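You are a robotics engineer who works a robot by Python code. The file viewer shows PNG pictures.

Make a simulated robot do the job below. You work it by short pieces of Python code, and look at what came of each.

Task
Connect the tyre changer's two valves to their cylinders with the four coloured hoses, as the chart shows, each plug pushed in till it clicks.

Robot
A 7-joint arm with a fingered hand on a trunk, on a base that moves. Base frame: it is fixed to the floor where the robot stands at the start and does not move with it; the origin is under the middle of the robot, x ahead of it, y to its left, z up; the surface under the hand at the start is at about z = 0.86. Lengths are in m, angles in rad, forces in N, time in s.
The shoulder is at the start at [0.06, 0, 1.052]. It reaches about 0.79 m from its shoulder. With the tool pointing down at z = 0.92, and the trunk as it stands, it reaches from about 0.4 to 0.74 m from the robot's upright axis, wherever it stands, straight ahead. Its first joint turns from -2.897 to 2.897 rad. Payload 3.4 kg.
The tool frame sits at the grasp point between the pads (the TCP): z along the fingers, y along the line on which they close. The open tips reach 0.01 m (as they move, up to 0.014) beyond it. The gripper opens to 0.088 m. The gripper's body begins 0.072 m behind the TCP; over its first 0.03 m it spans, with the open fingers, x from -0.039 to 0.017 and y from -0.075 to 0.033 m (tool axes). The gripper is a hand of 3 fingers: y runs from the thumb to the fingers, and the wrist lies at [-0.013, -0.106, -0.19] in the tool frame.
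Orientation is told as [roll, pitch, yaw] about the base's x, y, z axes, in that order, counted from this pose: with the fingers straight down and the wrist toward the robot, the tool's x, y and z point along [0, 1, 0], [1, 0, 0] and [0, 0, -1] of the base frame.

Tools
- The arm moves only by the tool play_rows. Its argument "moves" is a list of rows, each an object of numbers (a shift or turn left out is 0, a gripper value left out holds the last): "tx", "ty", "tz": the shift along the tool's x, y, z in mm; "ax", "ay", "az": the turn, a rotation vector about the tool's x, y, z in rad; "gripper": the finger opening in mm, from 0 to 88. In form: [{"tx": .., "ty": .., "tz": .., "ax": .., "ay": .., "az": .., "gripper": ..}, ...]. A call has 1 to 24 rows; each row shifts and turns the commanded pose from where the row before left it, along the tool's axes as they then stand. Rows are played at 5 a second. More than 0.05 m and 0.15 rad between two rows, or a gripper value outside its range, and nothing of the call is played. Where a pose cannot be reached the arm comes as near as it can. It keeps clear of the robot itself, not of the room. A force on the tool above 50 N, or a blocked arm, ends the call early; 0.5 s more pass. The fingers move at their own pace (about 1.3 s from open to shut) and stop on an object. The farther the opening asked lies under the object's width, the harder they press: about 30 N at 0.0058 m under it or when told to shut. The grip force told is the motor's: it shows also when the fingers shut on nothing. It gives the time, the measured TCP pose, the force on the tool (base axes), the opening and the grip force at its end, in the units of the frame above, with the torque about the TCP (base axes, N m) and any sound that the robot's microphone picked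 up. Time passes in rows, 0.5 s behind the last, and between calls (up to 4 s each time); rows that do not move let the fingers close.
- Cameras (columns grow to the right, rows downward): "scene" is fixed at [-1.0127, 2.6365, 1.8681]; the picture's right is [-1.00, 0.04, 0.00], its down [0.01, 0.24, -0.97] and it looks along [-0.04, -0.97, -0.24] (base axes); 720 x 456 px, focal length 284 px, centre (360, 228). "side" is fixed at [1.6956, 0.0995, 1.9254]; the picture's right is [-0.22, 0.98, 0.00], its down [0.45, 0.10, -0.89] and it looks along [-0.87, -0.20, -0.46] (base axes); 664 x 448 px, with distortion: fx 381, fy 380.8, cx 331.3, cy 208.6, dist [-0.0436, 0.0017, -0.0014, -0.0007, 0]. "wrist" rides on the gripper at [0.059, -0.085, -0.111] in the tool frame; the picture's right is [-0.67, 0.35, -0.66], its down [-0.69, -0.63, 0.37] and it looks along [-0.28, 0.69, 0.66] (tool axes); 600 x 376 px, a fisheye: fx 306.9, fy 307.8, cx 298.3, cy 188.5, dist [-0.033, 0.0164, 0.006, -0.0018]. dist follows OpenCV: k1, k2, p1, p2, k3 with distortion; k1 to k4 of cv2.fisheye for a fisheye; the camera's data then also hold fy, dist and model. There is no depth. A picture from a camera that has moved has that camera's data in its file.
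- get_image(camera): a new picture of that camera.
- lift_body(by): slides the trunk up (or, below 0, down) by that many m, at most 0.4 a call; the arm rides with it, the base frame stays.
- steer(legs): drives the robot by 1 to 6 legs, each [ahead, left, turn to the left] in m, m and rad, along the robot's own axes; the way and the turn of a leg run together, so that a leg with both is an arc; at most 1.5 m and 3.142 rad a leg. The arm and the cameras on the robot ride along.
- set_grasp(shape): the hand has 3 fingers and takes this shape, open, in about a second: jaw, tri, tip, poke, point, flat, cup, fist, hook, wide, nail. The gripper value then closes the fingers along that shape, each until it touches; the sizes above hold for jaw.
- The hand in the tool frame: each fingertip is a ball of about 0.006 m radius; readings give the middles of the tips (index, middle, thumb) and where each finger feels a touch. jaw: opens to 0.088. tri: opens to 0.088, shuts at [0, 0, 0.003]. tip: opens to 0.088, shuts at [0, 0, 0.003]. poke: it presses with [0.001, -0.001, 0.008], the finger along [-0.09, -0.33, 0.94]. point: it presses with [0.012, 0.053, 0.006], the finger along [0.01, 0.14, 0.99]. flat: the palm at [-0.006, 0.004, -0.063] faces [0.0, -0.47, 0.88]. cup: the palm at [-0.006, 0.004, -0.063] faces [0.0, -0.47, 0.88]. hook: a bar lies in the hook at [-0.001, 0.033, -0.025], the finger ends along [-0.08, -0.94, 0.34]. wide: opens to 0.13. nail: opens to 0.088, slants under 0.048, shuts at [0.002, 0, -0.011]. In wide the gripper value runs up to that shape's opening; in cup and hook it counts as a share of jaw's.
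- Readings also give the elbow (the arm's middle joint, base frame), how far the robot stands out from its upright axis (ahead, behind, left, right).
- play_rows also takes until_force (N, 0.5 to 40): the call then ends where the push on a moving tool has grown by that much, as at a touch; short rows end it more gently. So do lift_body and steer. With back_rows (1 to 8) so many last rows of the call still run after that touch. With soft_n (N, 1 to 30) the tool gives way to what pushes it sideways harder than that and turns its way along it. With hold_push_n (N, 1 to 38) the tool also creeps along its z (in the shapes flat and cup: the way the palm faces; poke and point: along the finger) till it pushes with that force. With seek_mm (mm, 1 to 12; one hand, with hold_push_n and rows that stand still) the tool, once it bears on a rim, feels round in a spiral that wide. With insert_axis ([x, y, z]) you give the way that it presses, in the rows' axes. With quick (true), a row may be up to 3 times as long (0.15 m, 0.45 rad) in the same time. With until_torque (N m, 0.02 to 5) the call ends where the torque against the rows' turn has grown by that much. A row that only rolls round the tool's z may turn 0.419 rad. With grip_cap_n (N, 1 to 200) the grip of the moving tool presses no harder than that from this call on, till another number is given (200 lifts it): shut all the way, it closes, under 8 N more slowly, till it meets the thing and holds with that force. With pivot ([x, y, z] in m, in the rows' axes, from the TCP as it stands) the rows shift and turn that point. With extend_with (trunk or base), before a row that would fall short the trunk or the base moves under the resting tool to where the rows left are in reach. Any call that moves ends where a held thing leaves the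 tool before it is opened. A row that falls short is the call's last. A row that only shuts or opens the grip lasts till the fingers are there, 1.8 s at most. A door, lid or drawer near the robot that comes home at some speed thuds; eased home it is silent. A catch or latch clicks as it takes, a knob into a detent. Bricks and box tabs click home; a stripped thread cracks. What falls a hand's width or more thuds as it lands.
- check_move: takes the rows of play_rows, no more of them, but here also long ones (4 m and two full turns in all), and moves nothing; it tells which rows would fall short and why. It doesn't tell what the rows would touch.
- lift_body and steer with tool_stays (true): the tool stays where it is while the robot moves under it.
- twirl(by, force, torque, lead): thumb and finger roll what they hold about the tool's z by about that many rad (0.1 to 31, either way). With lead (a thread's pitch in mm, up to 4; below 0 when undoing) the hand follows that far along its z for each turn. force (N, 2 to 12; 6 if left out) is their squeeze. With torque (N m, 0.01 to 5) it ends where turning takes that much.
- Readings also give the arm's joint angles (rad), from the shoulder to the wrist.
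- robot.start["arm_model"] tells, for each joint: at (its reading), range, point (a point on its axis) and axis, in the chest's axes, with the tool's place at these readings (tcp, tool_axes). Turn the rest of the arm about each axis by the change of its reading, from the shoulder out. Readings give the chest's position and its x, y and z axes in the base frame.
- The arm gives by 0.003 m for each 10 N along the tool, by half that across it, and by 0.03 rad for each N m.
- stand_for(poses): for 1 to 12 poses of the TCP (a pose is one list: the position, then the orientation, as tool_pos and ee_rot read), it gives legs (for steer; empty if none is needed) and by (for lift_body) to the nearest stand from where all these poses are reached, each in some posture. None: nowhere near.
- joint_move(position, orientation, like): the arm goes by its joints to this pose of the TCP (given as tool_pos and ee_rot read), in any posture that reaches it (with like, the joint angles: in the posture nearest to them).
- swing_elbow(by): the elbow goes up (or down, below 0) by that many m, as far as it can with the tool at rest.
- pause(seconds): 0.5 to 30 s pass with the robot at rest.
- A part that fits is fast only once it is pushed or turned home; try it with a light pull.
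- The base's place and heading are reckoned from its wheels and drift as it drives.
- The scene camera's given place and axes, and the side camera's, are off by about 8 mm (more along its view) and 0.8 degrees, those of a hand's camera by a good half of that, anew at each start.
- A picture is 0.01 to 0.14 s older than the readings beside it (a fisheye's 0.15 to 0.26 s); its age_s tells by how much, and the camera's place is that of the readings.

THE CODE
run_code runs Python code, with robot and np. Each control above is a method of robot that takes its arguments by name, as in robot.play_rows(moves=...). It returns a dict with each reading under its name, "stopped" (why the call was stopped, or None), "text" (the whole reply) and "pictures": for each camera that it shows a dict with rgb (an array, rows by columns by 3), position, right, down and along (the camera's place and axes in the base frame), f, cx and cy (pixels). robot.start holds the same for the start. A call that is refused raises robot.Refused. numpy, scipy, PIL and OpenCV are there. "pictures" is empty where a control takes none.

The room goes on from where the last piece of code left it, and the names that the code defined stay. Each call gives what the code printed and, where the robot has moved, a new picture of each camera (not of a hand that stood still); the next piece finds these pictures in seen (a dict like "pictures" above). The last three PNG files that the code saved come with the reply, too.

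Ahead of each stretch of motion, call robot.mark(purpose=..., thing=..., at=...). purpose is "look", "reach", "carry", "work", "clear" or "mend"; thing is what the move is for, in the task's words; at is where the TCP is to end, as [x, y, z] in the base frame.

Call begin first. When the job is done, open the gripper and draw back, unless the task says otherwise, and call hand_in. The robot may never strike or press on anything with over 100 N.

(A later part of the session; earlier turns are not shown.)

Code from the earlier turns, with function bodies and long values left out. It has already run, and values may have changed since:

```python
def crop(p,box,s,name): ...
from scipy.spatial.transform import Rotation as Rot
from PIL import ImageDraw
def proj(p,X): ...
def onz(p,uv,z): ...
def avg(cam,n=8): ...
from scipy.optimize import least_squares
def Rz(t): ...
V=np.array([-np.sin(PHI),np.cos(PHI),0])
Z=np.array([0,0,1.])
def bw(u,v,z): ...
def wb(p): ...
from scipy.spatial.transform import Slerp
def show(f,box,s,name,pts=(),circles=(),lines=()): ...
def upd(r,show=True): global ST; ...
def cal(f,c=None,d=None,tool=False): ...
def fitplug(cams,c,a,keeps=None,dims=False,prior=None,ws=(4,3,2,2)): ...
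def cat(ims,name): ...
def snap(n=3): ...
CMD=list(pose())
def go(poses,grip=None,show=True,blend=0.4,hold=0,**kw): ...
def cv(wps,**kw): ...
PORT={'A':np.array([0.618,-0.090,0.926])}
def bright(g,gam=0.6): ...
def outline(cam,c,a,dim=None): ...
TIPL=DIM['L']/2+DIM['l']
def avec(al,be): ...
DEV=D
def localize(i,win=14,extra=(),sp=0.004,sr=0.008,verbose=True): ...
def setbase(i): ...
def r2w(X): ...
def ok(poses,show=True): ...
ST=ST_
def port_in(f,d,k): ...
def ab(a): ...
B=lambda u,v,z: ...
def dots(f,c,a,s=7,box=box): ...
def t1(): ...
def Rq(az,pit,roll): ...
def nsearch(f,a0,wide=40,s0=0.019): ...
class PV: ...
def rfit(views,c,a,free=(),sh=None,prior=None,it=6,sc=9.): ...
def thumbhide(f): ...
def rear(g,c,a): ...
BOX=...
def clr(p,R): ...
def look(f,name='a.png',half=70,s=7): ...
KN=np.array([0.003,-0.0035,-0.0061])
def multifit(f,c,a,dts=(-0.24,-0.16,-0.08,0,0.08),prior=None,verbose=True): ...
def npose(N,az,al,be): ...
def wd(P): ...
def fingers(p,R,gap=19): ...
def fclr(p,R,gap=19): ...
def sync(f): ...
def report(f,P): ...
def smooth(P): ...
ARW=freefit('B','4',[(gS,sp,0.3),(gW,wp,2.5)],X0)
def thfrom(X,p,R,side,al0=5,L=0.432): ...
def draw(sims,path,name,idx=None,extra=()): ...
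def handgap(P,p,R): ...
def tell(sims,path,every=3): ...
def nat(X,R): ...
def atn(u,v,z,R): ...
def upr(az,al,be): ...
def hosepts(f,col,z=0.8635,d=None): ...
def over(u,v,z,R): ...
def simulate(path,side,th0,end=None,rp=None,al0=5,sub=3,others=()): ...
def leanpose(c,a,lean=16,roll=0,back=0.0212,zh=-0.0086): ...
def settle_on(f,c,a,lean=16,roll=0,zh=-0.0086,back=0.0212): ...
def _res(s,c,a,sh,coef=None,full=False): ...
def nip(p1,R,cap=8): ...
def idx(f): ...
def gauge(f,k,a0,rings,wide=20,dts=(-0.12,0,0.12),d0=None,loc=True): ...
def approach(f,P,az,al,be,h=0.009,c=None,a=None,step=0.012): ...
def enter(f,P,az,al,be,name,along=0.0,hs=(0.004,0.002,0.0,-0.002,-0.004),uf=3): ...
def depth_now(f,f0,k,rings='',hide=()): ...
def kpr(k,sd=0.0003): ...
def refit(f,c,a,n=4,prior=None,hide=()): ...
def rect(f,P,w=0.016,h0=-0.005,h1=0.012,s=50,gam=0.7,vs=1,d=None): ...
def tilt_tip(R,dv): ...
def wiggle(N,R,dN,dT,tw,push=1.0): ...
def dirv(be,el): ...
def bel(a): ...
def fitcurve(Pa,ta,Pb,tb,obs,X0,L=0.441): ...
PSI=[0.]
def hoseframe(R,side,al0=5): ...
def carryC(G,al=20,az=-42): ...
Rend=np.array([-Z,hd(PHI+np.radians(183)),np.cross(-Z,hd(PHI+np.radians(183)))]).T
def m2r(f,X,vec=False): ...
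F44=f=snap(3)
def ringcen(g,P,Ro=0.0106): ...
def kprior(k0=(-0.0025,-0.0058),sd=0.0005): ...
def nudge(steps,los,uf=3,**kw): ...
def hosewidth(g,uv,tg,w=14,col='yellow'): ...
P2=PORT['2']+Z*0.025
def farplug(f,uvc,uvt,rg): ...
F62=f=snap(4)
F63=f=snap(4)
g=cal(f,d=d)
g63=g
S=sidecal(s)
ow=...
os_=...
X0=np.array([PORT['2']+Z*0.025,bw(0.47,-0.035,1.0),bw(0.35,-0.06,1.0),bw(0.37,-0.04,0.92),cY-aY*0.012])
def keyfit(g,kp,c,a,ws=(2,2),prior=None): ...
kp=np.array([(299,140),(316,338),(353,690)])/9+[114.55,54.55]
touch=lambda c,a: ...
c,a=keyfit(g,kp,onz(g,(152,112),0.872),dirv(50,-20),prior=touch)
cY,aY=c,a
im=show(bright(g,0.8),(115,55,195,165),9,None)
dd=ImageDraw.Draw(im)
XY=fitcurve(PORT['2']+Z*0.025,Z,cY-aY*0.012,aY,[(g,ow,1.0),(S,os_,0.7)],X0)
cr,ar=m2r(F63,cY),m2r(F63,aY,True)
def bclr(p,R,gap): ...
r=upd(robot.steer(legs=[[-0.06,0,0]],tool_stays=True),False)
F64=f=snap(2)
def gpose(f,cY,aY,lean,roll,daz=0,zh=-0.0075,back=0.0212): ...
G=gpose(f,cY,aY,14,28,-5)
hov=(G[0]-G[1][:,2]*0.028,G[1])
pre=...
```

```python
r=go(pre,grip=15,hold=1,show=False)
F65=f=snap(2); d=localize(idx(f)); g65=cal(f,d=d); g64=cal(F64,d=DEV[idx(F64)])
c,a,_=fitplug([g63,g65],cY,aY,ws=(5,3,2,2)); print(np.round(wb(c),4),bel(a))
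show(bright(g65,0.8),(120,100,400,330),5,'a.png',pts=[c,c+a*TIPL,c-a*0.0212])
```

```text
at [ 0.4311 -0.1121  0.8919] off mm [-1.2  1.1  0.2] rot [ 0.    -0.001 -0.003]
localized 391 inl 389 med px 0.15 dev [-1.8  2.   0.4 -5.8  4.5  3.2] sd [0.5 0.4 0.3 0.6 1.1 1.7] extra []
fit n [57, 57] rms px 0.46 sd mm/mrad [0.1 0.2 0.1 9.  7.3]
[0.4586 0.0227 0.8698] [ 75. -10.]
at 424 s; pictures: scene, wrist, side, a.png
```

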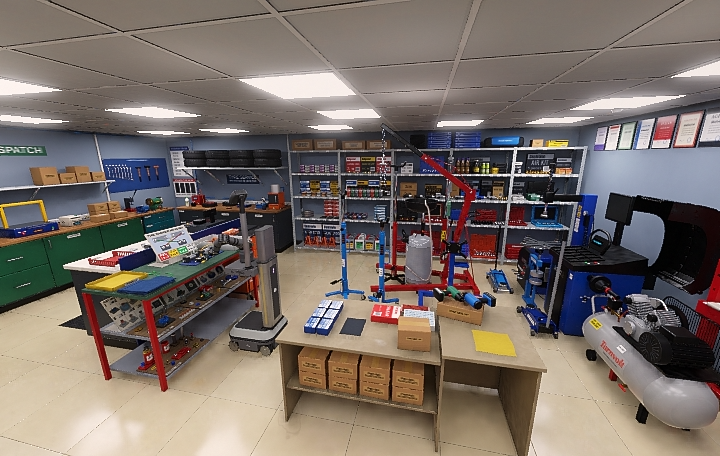

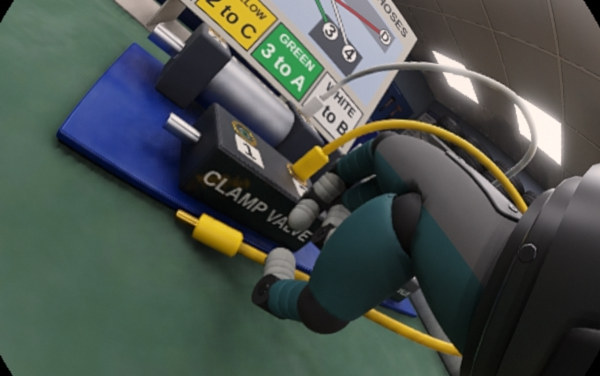

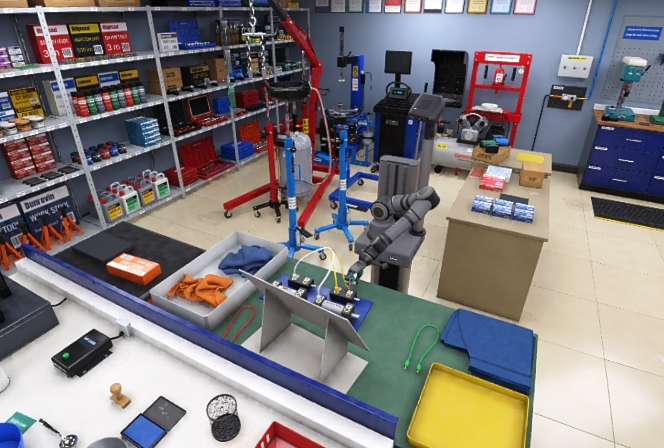

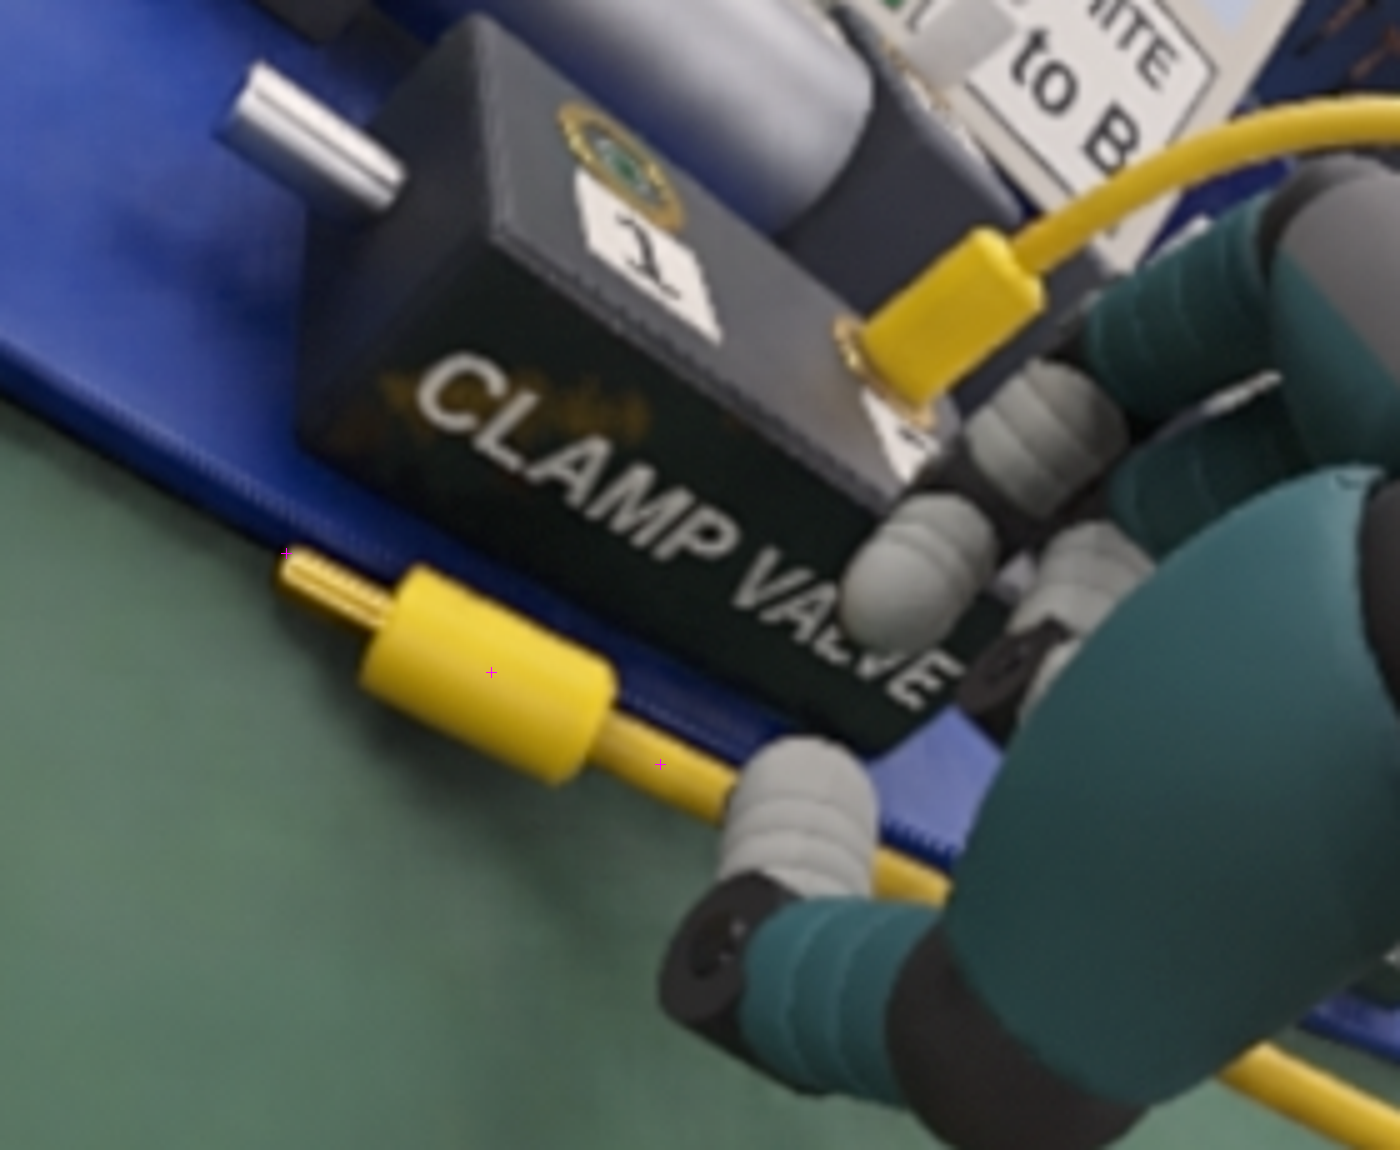

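```python
c1,a1,_=fitplug([g65],c,a,ws=(3,2)); print(np.round(wb(c1),4),bel(a1))
cY,aY=c,(a+a1)/np.linalg.norm(a+a1); sync(F65)
G=gpose(F65,cY,aY,13,28,-5,zh=-0.0075,back=0.0210)
PP=cv([(G[0]-G[1][:,2]*0.011,G[1]),G],step=0.01,astep=0.06); print(len(PP),min(fclr(*w,gap=15) for w in PP),bclr(*G,15),ok(PP))
r=go(PP,until_force=2.5,hold=1,show=False); print(r['stopped'],r['contact_force'],r.get('touch'))
F66=f=snap(2); d=localize(idx(f)); g=cal(f,tool=True); g66=cal(f,d=d)
c,a,_=fitplug([g63,g65,g66],cY,aY,ws=(3,2,2))
cc=f['tR'].T@(m2r(f,c)-f['tp']); aa=f['tR'].T@m2r(f,a,True); print('by map',np.round(cc*1e3,1),ab(aa),'at nails',np.round((cc+aa*(0.0025-cc[0])/aa[0])*1000,1))
cc,aa,_=fitplug([bright(g,0.8)],cc,aa,ws=(4,2,2))
for k in range(2):
    v=PV(g,cc,aa,hide=rear(g,cc,aa)+thumbhide(f),sig=0.6,gam=1.3); cc,aa,sh,sd,rms=rfit([v],cc,aa,it=5)
print(np.round(cc*1000,1),ab(aa),'at nails',np.round((cc+aa*(0.0025-cc[0])/aa[0])*1000,1),'rms %.1f'%rms); f['plug']=(cc,aa)
dots(f,cc,aa,6,(190,140,360,310)).save('a.png')
```

```text
fit n [57] rms px 0.4 sd mm/mrad [ 0.3  0.4  0.3 32.6 23.8]
[0.4604 0.0215 0.868 ] [77.1 -7.2]
4 (np.float64(3.7), 'v12') 0.9 True
at [ 0.4414 -0.1184  0.8684] off mm [-1.6 -0.   2.6] rot [0.004 0.001 0.003]
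stopped in row 5: the force on the tool changed by as much as was asked; the commanded pose now lies on the row's line, as far along as the tool got [-0.1, 0.6, 1.7] [None, None, [-0.0016, -0.0363, -0.0096]]
localized 353 inl 349 med px 0.14 dev [-1.7  1.8  0.  -1.2 -0.5  1.7] sd [0.5 0.4 0.3 0.7 1.1 1.8] extra []
fit n [57, 57, 57] rms px 0.48 sd mm/mrad [0.1 0.1 0.1 8.6 6.3]
by map [23.7 -4.1 -1.4] [ 10.7 -10.4] at nails [ 2.5 -0.1 -5.4]
fit n [57] rms px 0.41 sd mm/mrad [ 0.1  0.3  0.4  9.6 16.8]
[24.7 -6.4 -4.2] [19.8 -7.3] at nails [  2.5  -3.3 -12.2] rms 3.4
at 426 s; pictures: scene, wrist, side, a.png
```

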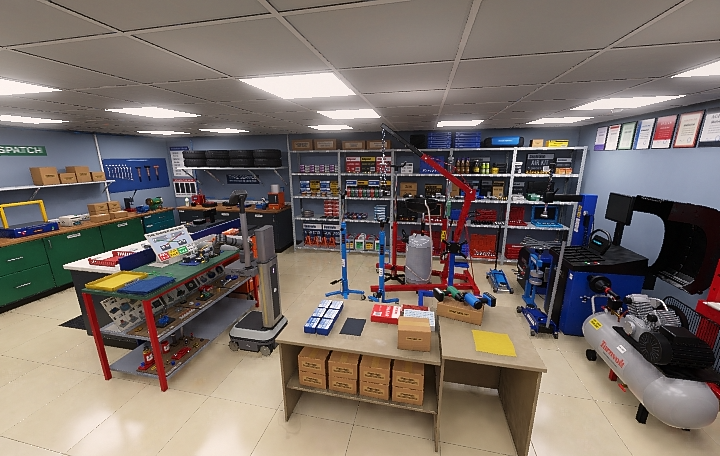

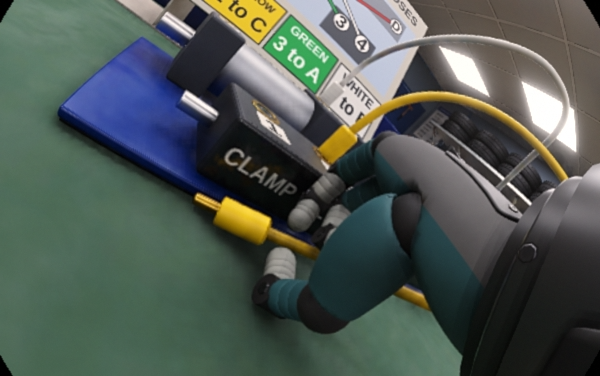

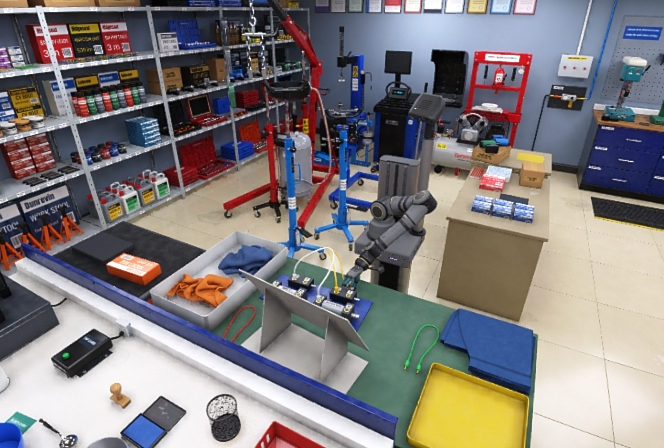

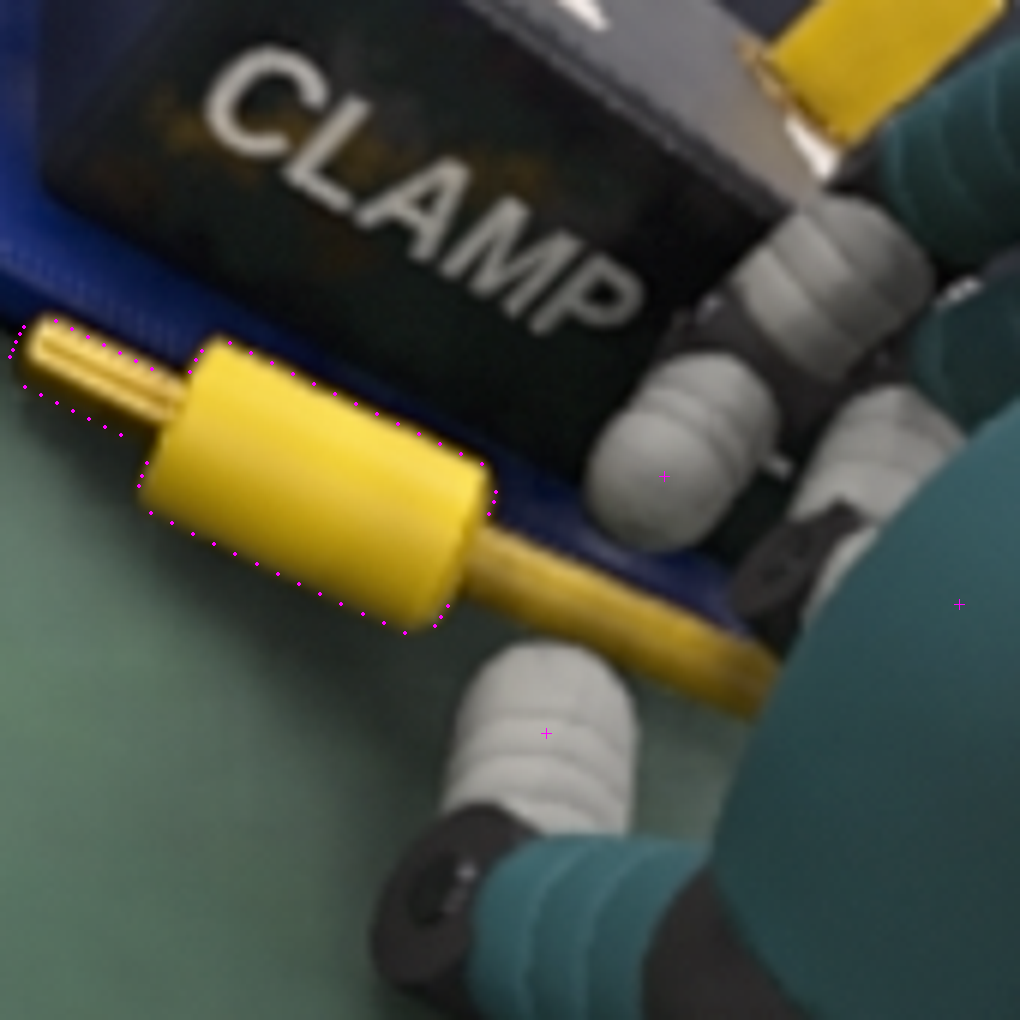

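```python
p,R=CMD
r=go([(p,R)],grip=0,grip_cap_n=5,hold=3,blend=0,show=False); print(r['finger_gap'],r['grasp_force'],r['fingertips'],r.get('touch'))
F67=f=snap(2)
cc,aa=nsearch(f,avec(15,-8),15); cc,aa=multifit(f,cc,aa,(-0.12,0,0.12)); print(np.round(cc*1e3,1),ab(aa))
dots(f,cc,aa,5,(170,120,360,310)).save('a.png')
```

```text
at [ 0.4415 -0.1185  0.8681] off mm [ 0.  -0.1 -0.4] rot [-0.001 -0.     0.   ]
0.0009 5.5 [[0.0026, 0.0049, -0.0107], [-0.0069, -0.0029, -0.0464], [0.0023, -0.0101, -0.0108]] None
search [20.  -4.  22.5  1.   0. ] 36.2
   -0.12 k [ -2.5 -10.6] [20.4 -6.9] cost 0.2023 tip [48.  -8.3  6.2]
   0 k [ -2.6 -10.8] [19.8 -7.3] cost 0.2008 tip [48.3 -8.8  5.5]
   0.12 k [ -2.2 -10.1] [16.4 -9.6] cost 0.1981 tip [ 48.9 -10.3   3.3]
[25.2 -6.2 -3.6] [16.4 -9.6]
at 428 s; pictures: scene, wrist, side, a.png
```

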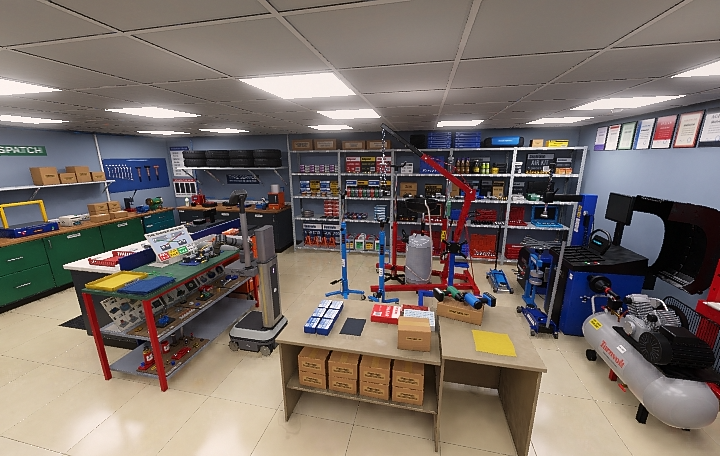

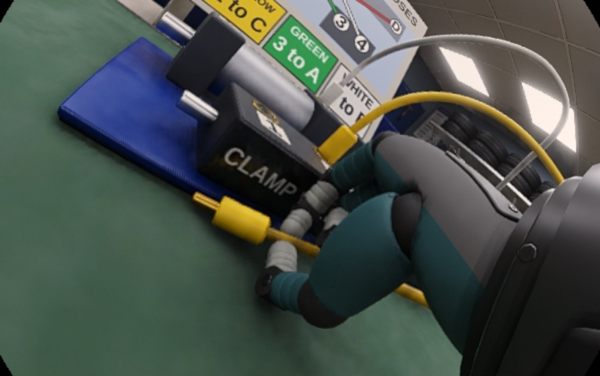

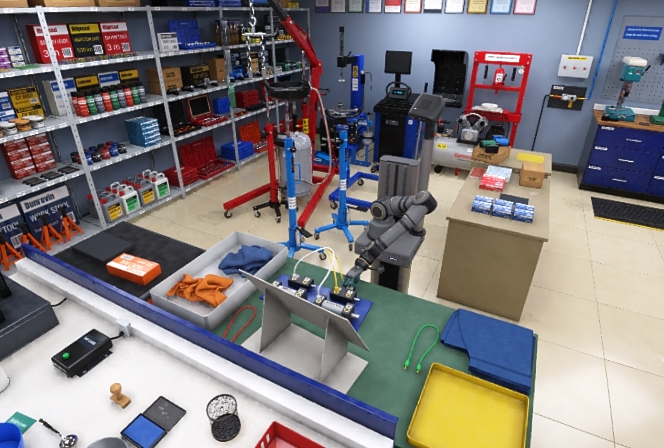

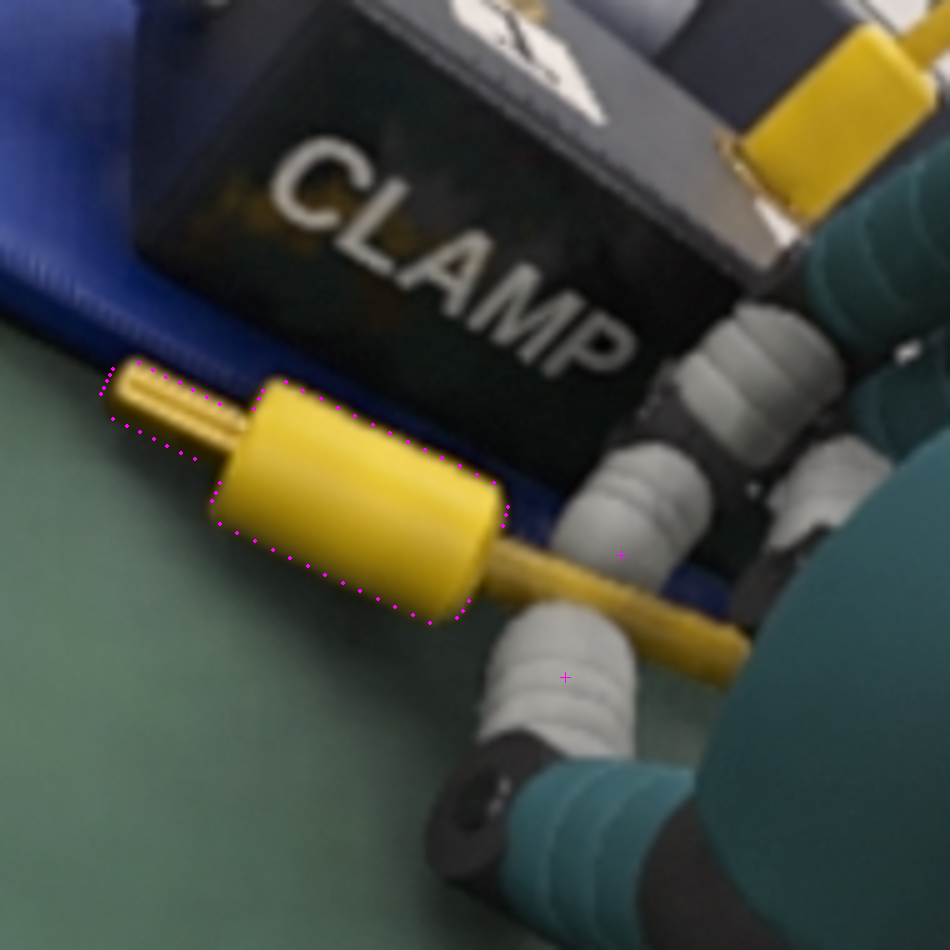

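```python
p,R=CMD; p1=p+R@np.array([0.0015,0,-0.0037])
r=go([(p,R),(p1,R)],grip=[9,9],blend=0,hold=1,show=False); print(r['finger_gap'],r['fingertips'],r.get('touch'))
F68=f=snap(2); show(bright(cal(f,tool=True),0.8),(170,120,360,310),5,'a.png',pts=list(ST['fingertips'])+[np.array([0.003,-0.0005,-0.0072])])
```

```text
at [ 0.4414 -0.1153  0.8714] off mm [ 0.7  1.1 -0.4] rot [-0.002 -0.003 -0.   ]
0.0101 [[0.0019, 0.0114, -0.011], [-0.0063, -0.0028, -0.0403], [0.0016, -0.0105, -0.0123]] None
at 429 s; pictures: scene, wrist, side, a.png
```

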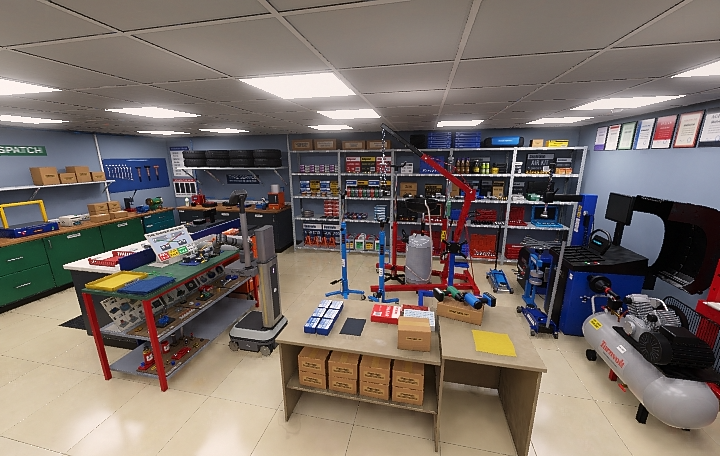

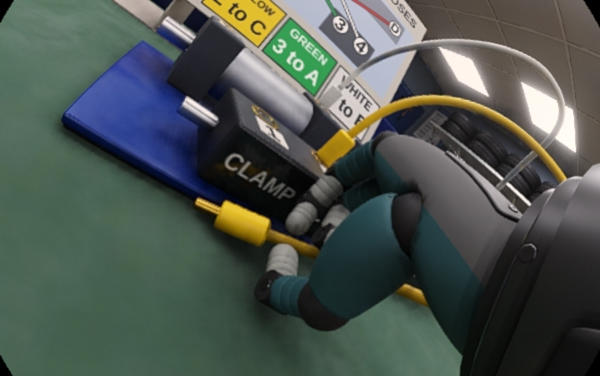

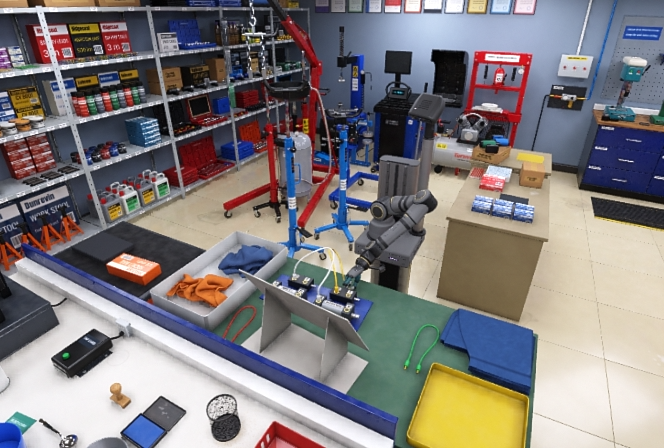

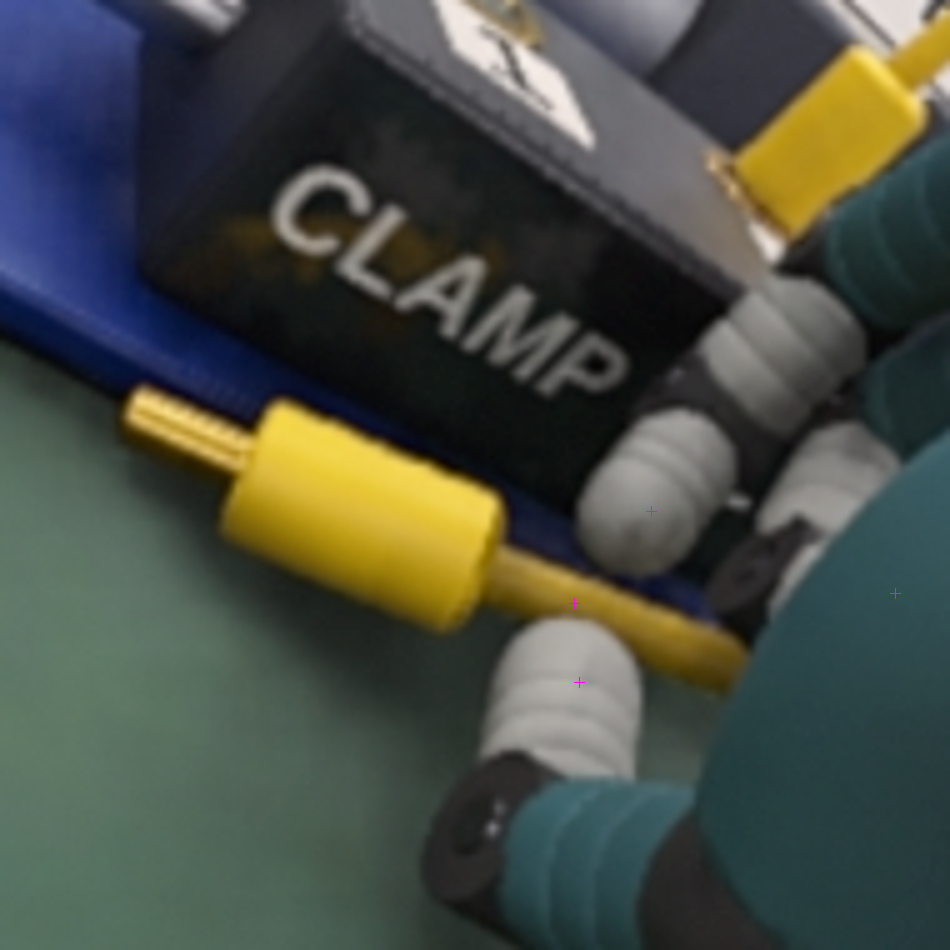

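```python
p,R=CMD; p1=p+R@np.array([0,0,-0.0007])
r=go([(p1,R)],grip=0,grip_cap_n=5,hold=3,blend=0,show=False); print(r['finger_gap'],r['grasp_force'],r['fingertips'],r.get('touch'))
F69=f=snap(2)
cc,aa=nsearch(f,avec(15,-8),15); cc,aa=multifit(f,cc,aa,(-0.12,0,0.12)); print(np.round(cc*1e3,1),ab(aa))
cat([dots(f,cc,aa,7,(220,190,330,290)),dots(F44,*F44['plug'],7,(220,190,330,290))],'a.png')
```

```text
at [ 0.4404 -0.1153  0.8719] off mm [ 0.   1.  -0.5] rot [-0.002 -0.004  0.   ]
0.0002 4.7 [[0.0046, 0.0061, -0.0093], [-0.0073, -0.003, -0.0464], [0.0016, -0.0093, -0.0113]] None
search [27.  -2.  22.5  0.   0. ] 36.5
   -0.12 k [-1.7 -6.7] [23.7 -6.6] cost 0.1931 tip [45.8 -7.1 12.1]
   0 k [-1.6 -6.5] [23.  -7.1] cost 0.1928 tip [46.  -7.4 11.8]
   0.12 k [-1.6 -6.5] [20.5 -8.8] cost 0.1843 tip [46.7 -8.8  9.8]
[23.6 -4.9  1.2] [20.5 -8.8]
at 431 s; pictures: scene, wrist, side, a.png
```

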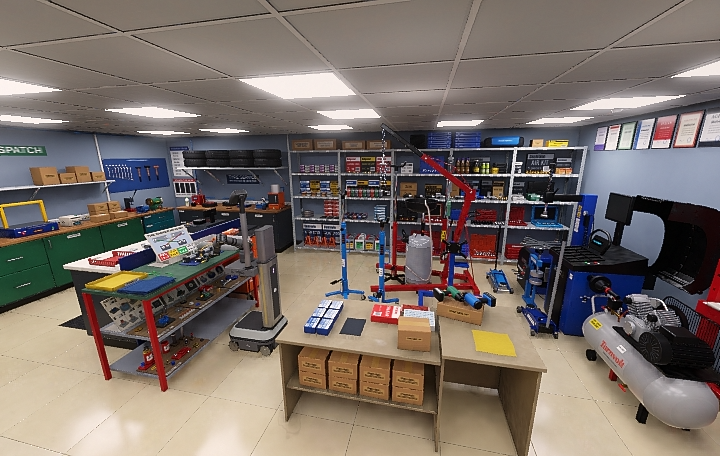

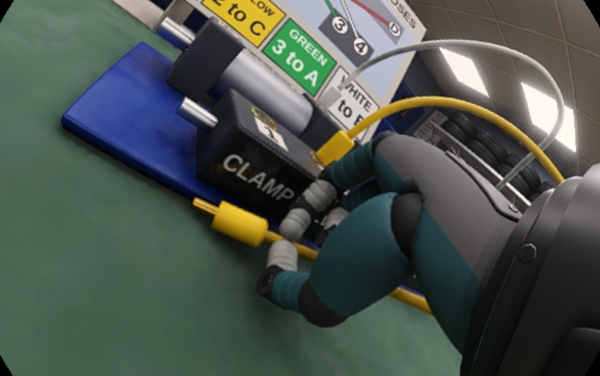

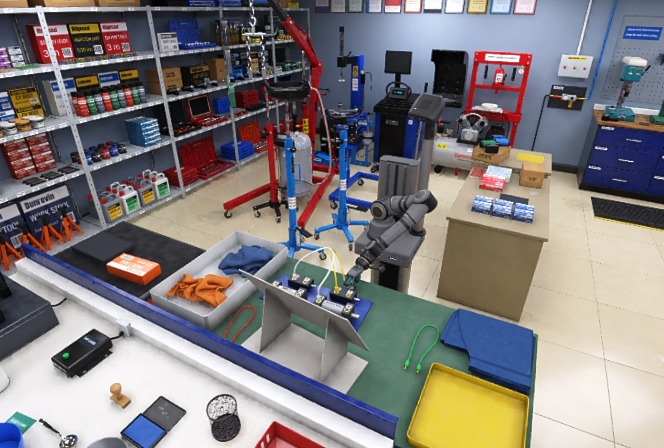

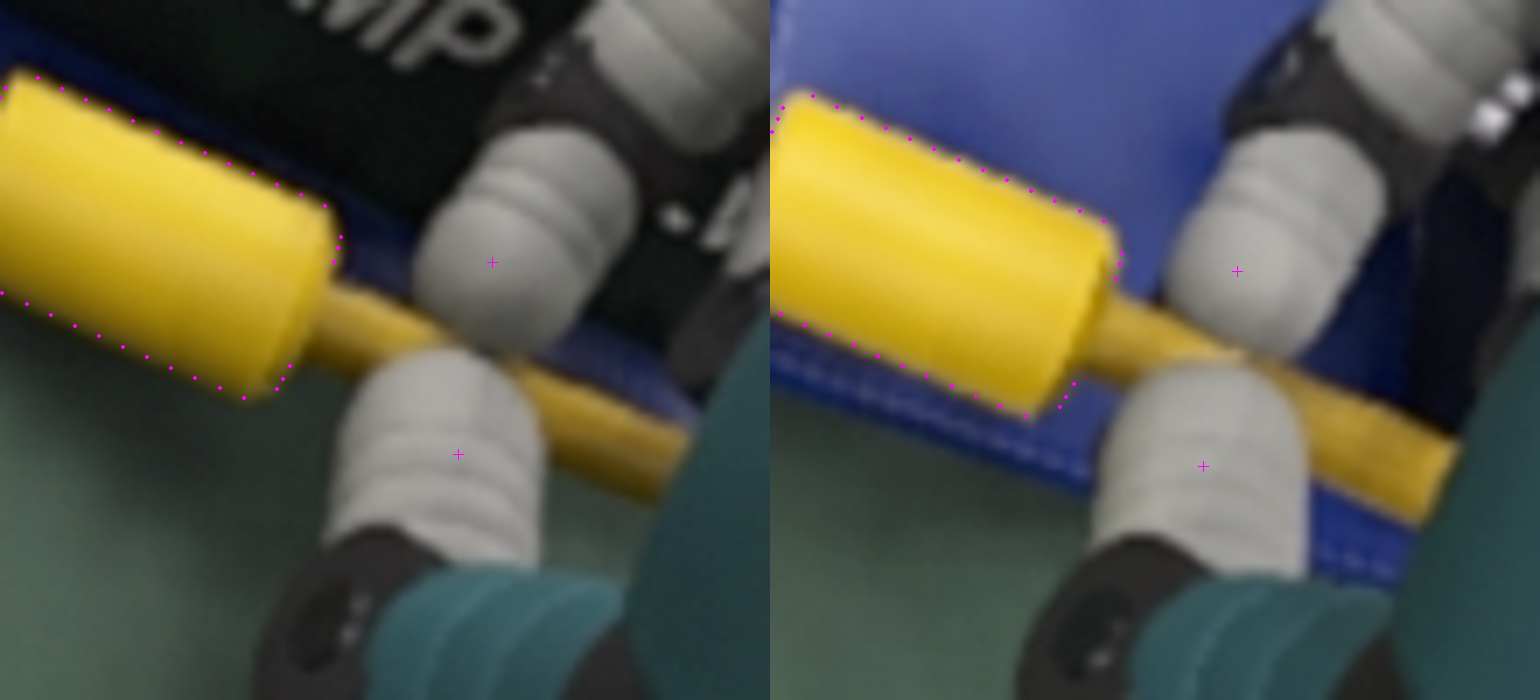

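```python
sync(F69); G=tuple(CMD); setbase(idx(F66))
def cdist(P,Q):
    X=smooth(P); D=np.linalg.norm(X[:,None]-Q[None],axis=2); i,j=np.unravel_index(D.argmin(),D.shape); return int(D[i,j]*1e3),np.round(wb(X[i]-Q[j])*1e3).astype(int).tolist()
X=np.r_[[r2w(G[0]+G[1]@KN)],XY[::-1][8:]]
for vleft in (0.03,0.075):
    W=[(G[0]-G[1][:,2]*0.025,G[1]),atn(0.425,0.3*vleft+0.02,0.955,Rq(66,32,20)),atn(0.425,vleft,1.04,upr(-100,24,0)),atn(0.41,0.4*vleft-0.03,1.10,upr(-98,20,0)),atn(0.42,-0.085,1.11,upr(-92,22,0)),atn(0.475,-0.152,1.105,upr(-80,26,-2)),atn(0.575,-0.165,1.085,upr(-56,27,-4))]
    PP=cv(W,step=0.036,astep=0.13); path=[G]+PP
    PSI[0]=45; th0=thfrom(X[::8],G[0],G[1],1,al0=20)
    sims=simulate(path,1,th0,end=(P2,Rend,np.array([0.3,0.3,0.3])),al0=20,sub=2)
    tell(sims,path,2); print([cdist(s_[0],ARW[::2]) for s_ in sims[::2]])
draw(sims,path,'a.png',extra=[ARW,XY]); print(len(PP),ok(PP),min(wd(PP)))
```

```text
0:(15,-1|43t) 2:(12,-1|44t) 4:(10,-0|45t) 6:(8,-0|46t) 8:(7,-2|47t) 10:(10,-6|49t) 12:(17,-13|39f) 14:(23,-18|30f) 16:(26,-18|26f) 18:(30,-17|23f) 20:(31,-16|23f) 22:(33,-14|19b)
free plug [ 0.517 -0.023  0.921] bearing 180 el -88
[(54, [-11, 22, -49]), (43, [-10, 15, -39]), (30, [-7, 11, -27]), (12, [-5, 3, -11]), (17, [5, -9, 14]), (10, [-1, -10, -3]), (18, [2, 18, -1]), (21, [3, 21, -2]), (14, [-1, 15, 0]), (12, [0, 13, 0]), (18, [2, 18, -1]), (25, [-1, 26, -3])]
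0:(15,-1|43t) 2:(12,-1|44t) 4:(10,0|45t) 6:(8,0|46t) 8:(7,-0|47t) 10:(8,-4|48t) 12:(14,-13|41f) 14:(20,-18|33f) 16:(24,-18|28f) 18:(28,-18|25f) 20:(30,-17|23f) 22:(32,-14|21b) 23:(33,-14|19b)
free plug [ 0.517 -0.023  0.921] bearing -180 el -88
[(54, [-11, 22, -49]), (43, [-11, 15, -39]), (31, [-10, 12, -28]), (17, [-5, 7, -16]), (6, [3, -1, 5]), (6, [-1, -6, -2]), (20, [1, 21, -1]), (22, [0, 23, 0]), (18, [-1, 18, 0]), (12, [1, 13, -1]), (15, [0, 15, 1]), (23, [1, 23, -5])]
23 True 278
at 431 s; pictures: scene, wrist, side, a.png
```

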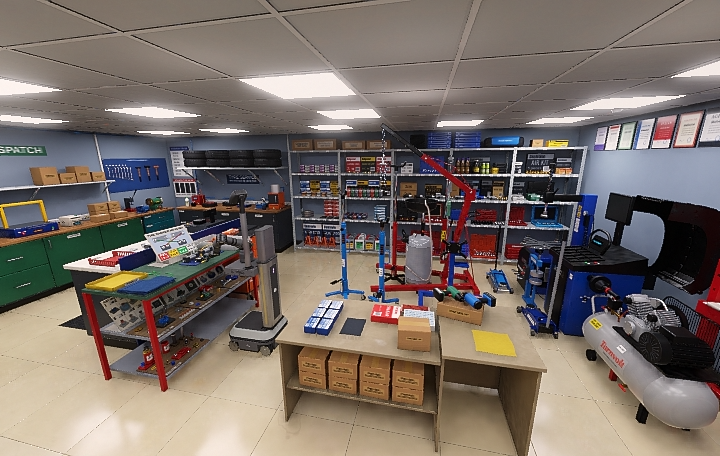

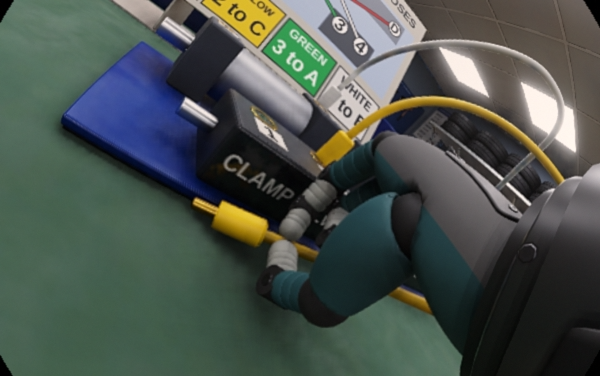

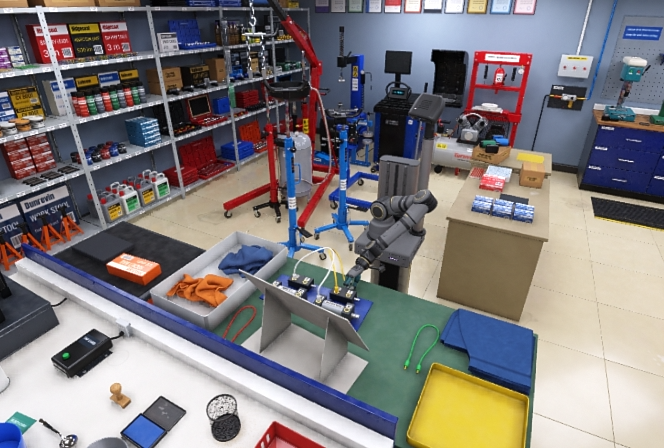

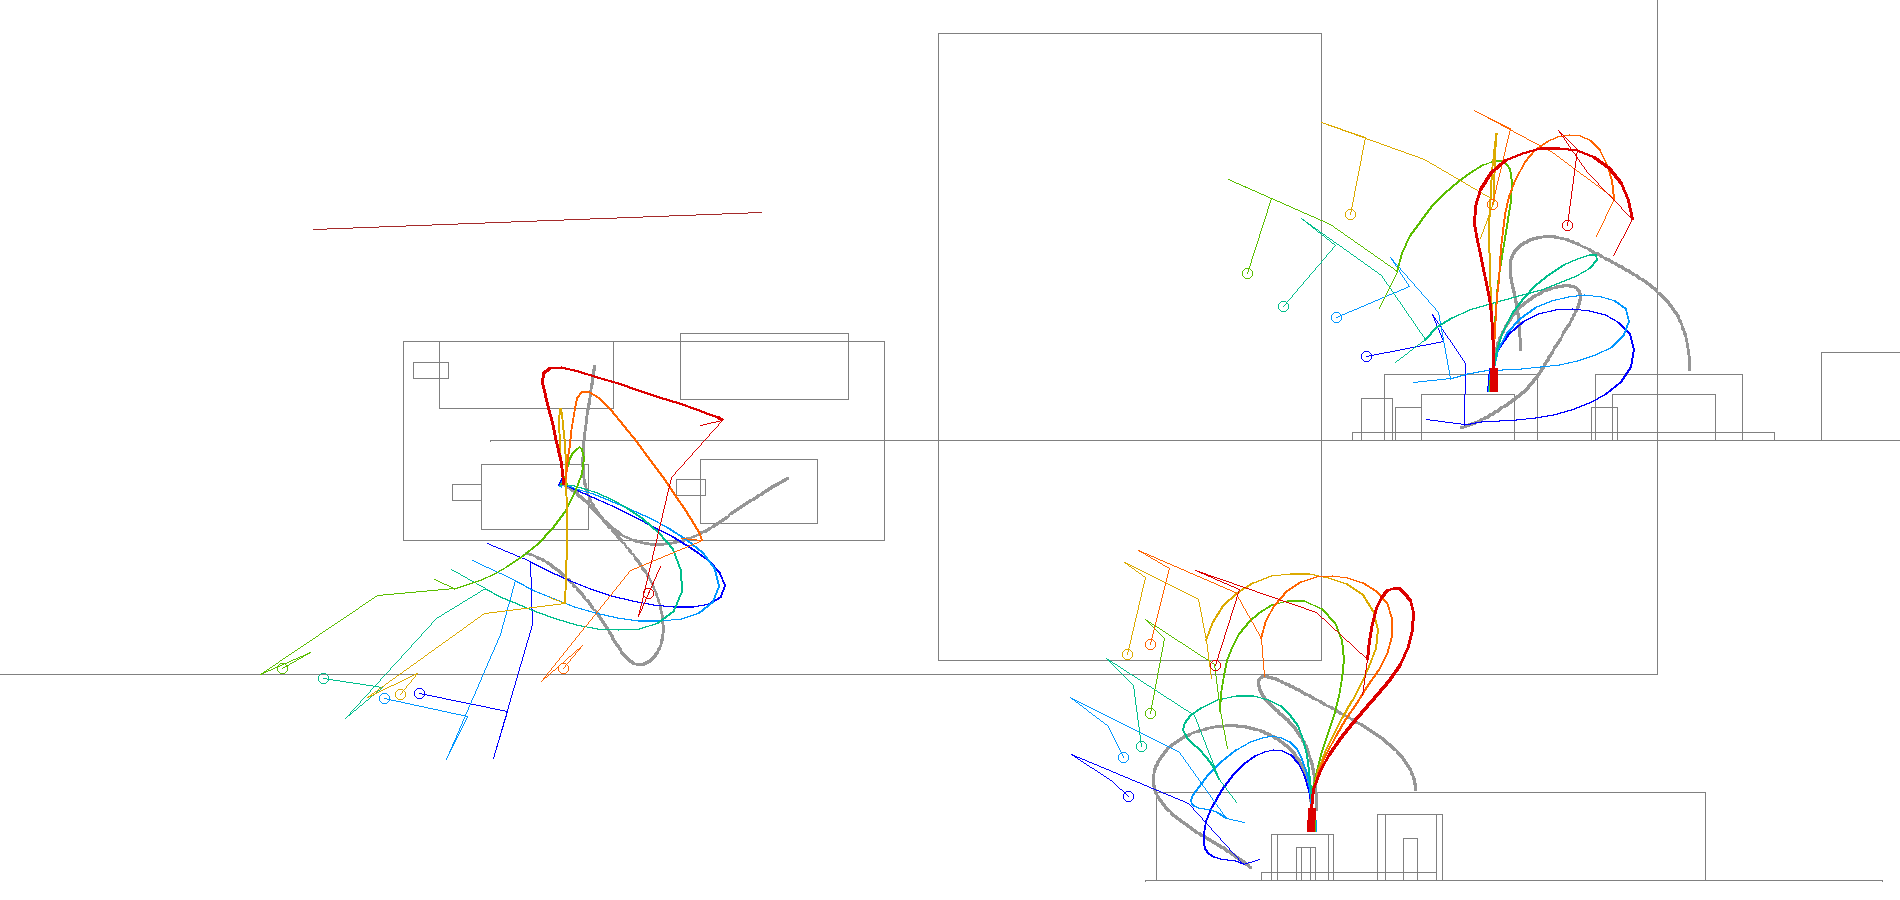

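```python
W=[(G[0]-G[1][:,2]*0.025,G[1]),atn(0.422,0.045,0.955,Rq(66,32,20)),atn(0.42,0.07,1.04,upr(-100,24,0)),atn(0.41,0.0,1.105,upr(-98,20,0))]
PP=cv(W,step=0.034,astep=0.13); print(len(PP),ok(PP))
robot.mark(purpose='mend',thing='yellow hose to port C again',at=[float(x) for x in npose(B(0.628,-0.14,0.96),-42,28,-10)[0]])
r=go(PP,hold=1,show=False); print(r['stopped'],r['finger_gap'],r['grasp_force'],r['fingertips'])
F70=f=snap(2); s=avg('side'); crop(s,(280,200,420,330),8,'b.png')
```

```text
15 True
at [ 0.3989 -0.1162  1.1068] off mm [-0.  -2.7  1.1] rot [-0.001  0.003 -0.003]
None 0.0002 5.1 [[0.0046, 0.0061, -0.0093], [-0.0067, -0.002, -0.0483], [0.0016, -0.0093, -0.0113]]
at 435 s; pictures: scene, wrist, side, b.png
```

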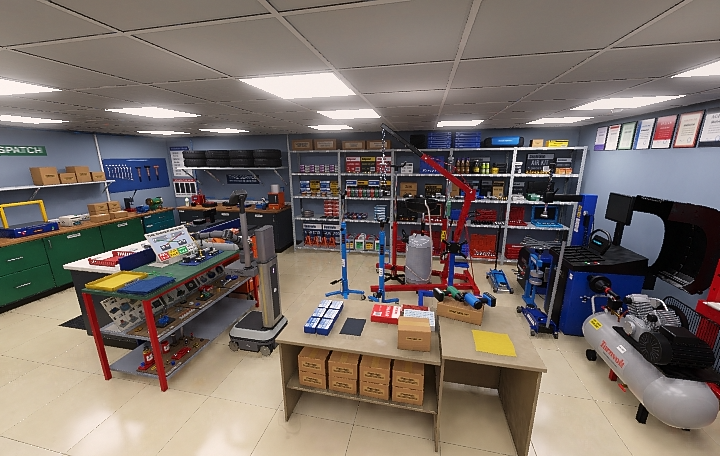

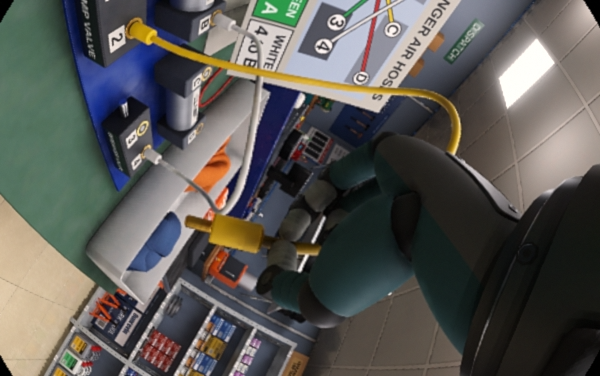

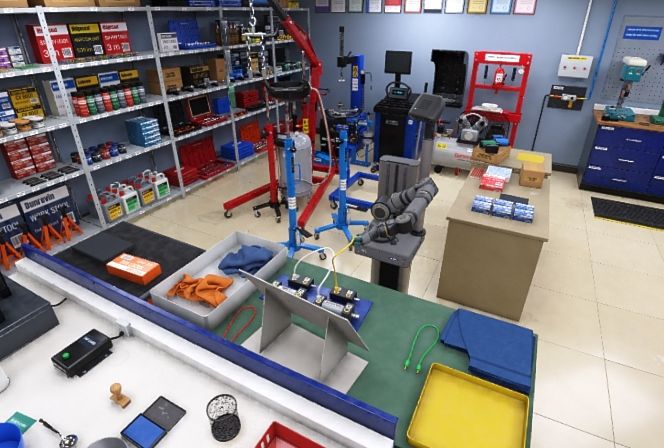

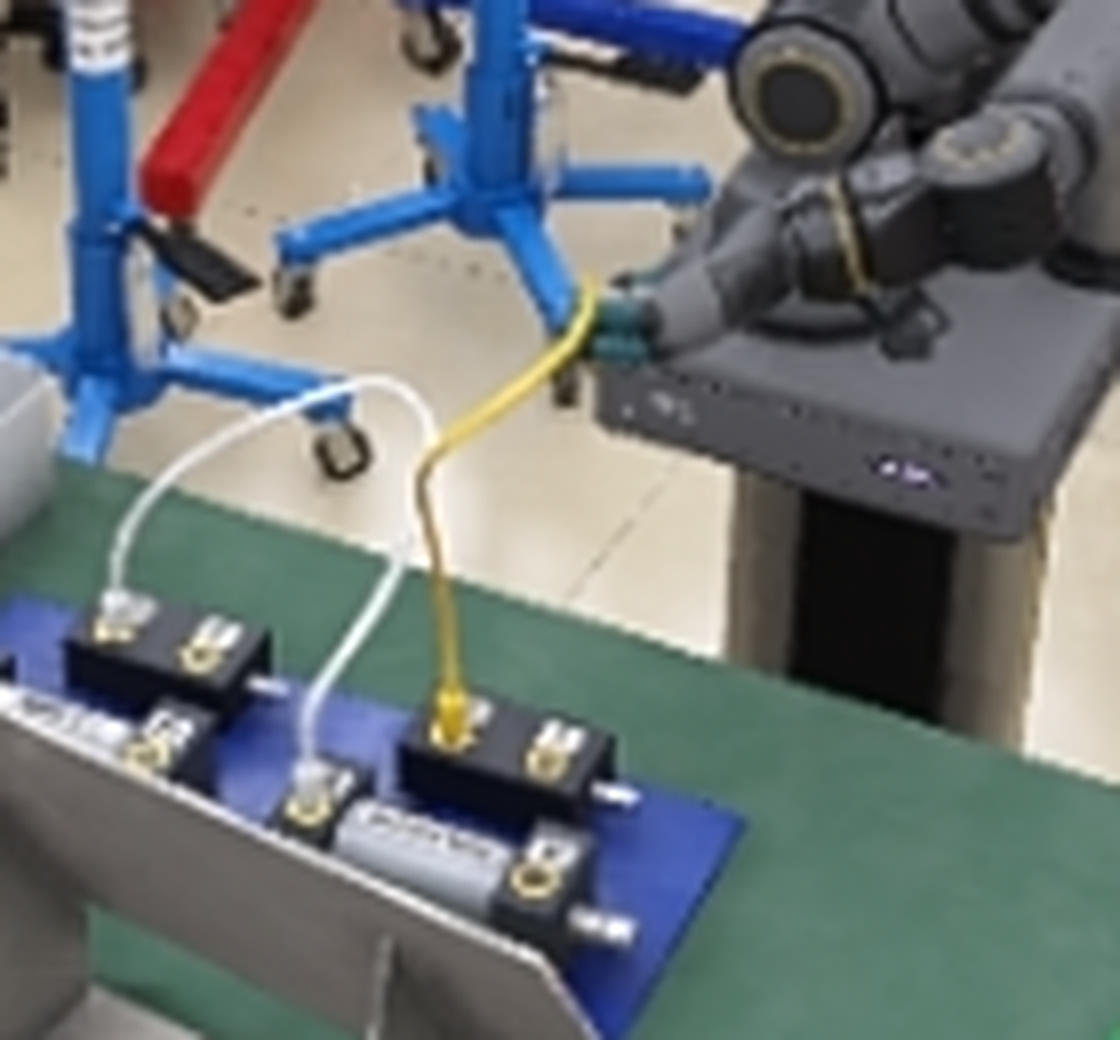

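```python
d=localize(idx(F70))
W=[atn(0.42,-0.085,1.11,upr(-92,22,0)),atn(0.475,-0.15,1.105,upr(-80,26,-2)),atn(0.575,-0.163,1.09,upr(-56,27,-4)),atn(0.642,-0.146,1.08,upr(-45,29,-6)),atn(0.64,-0.141,1.04,upr(-42,30,-10)),atn(0.629,-0.140,1.004,upr(-42,31,-13))]
PP=cv(W,step=0.03,astep=0.12); print(len(PP),ok(PP),wd(PP))
r=go(PP,hold=1,show=False); print(r['stopped'],r['finger_gap'],r['grasp_force'],r['fingertips'],r.get('heard'))
F71=f=snap(2); s=avg('side'); crop(s,(280,200,420,330),8,'b.png')
c,a=nsearch(f,avec(30,-14),15,s0=0.021); c,a=multifit(f,c,a,(-0.12,0,0.12),prior=kprior(k0=(-0.002,-0.0058),sd=0.0004)); print(np.round(c*1e3,1),ab(a))
d=localize(idx(f)); f['P']=port_in(f,d,'C'); report(f,f['P']); o=ringcen(cal(f),f['P']); print('ring shift',np.round((o[0]-f['P'])*1e3,1),o[1:]); report(f,o[0])
look(f,half=80,s=6)
```

```text
localized 148 inl 147 med px 0.1 dev [-0.3  4.8 -0.5  0.2  0.8 -0.1] sd [0.7 1.2 0.6 1.4 1.4 3.2] extra []
16 True [402, 386, 374, 365, 364, 371, 378, 389, 404, 422, 443, 466, 477, 467, 455, 448]
at [ 0.5816 -0.3034  1.0045] off mm [ 1.3 -1.5  0.3] rot [-0.003  0.003  0.001]
None 0.0002 4.8 [[0.0046, 0.0061, -0.0093], [-0.0067, -0.002, -0.0483], [0.0016, -0.0093, -0.0113]] None
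search [ 43.  -13.   23.    0.5   0.5] 36.7
   -0.12 k [-1.8 -5.6] [ 42.  -14.3] cost 0.3502 tip [ 36.8 -13.4  24.7]
   0 k [-1.8 -5.6] [ 42.  -14.3] cost 0.3509 tip [ 36.7 -13.4  24.7]
   0.12 k [-1.9 -5.7] [ 41.9 -14.4] cost 0.3506 tip [ 36.8 -13.5  24.6]
[18.7 -7.2  8.5] [ 42.  -14.3]
localized 285 inl 269 med px 0.28 dev [-0.5  1.6  1.6 -3.   2.2  5.6] sd [0.2 0.2 0.1 0.7 0.9 1.2] extra []
tip-port: along sight 11.3 across -5.0 up 33.5 axis [ 0.097 -0.161 -0.982]
ring shift [-0.1 -0.3  0. ] (np.float64(0.011001878734800422), np.float64(0.368229960174682), 64)
tip-port: along sight 11.2 across -4.7 up 33.5 axis [ 0.097 -0.161 -0.982]
at 439 s; pictures: scene, wrist, side, b.png, a.png
```

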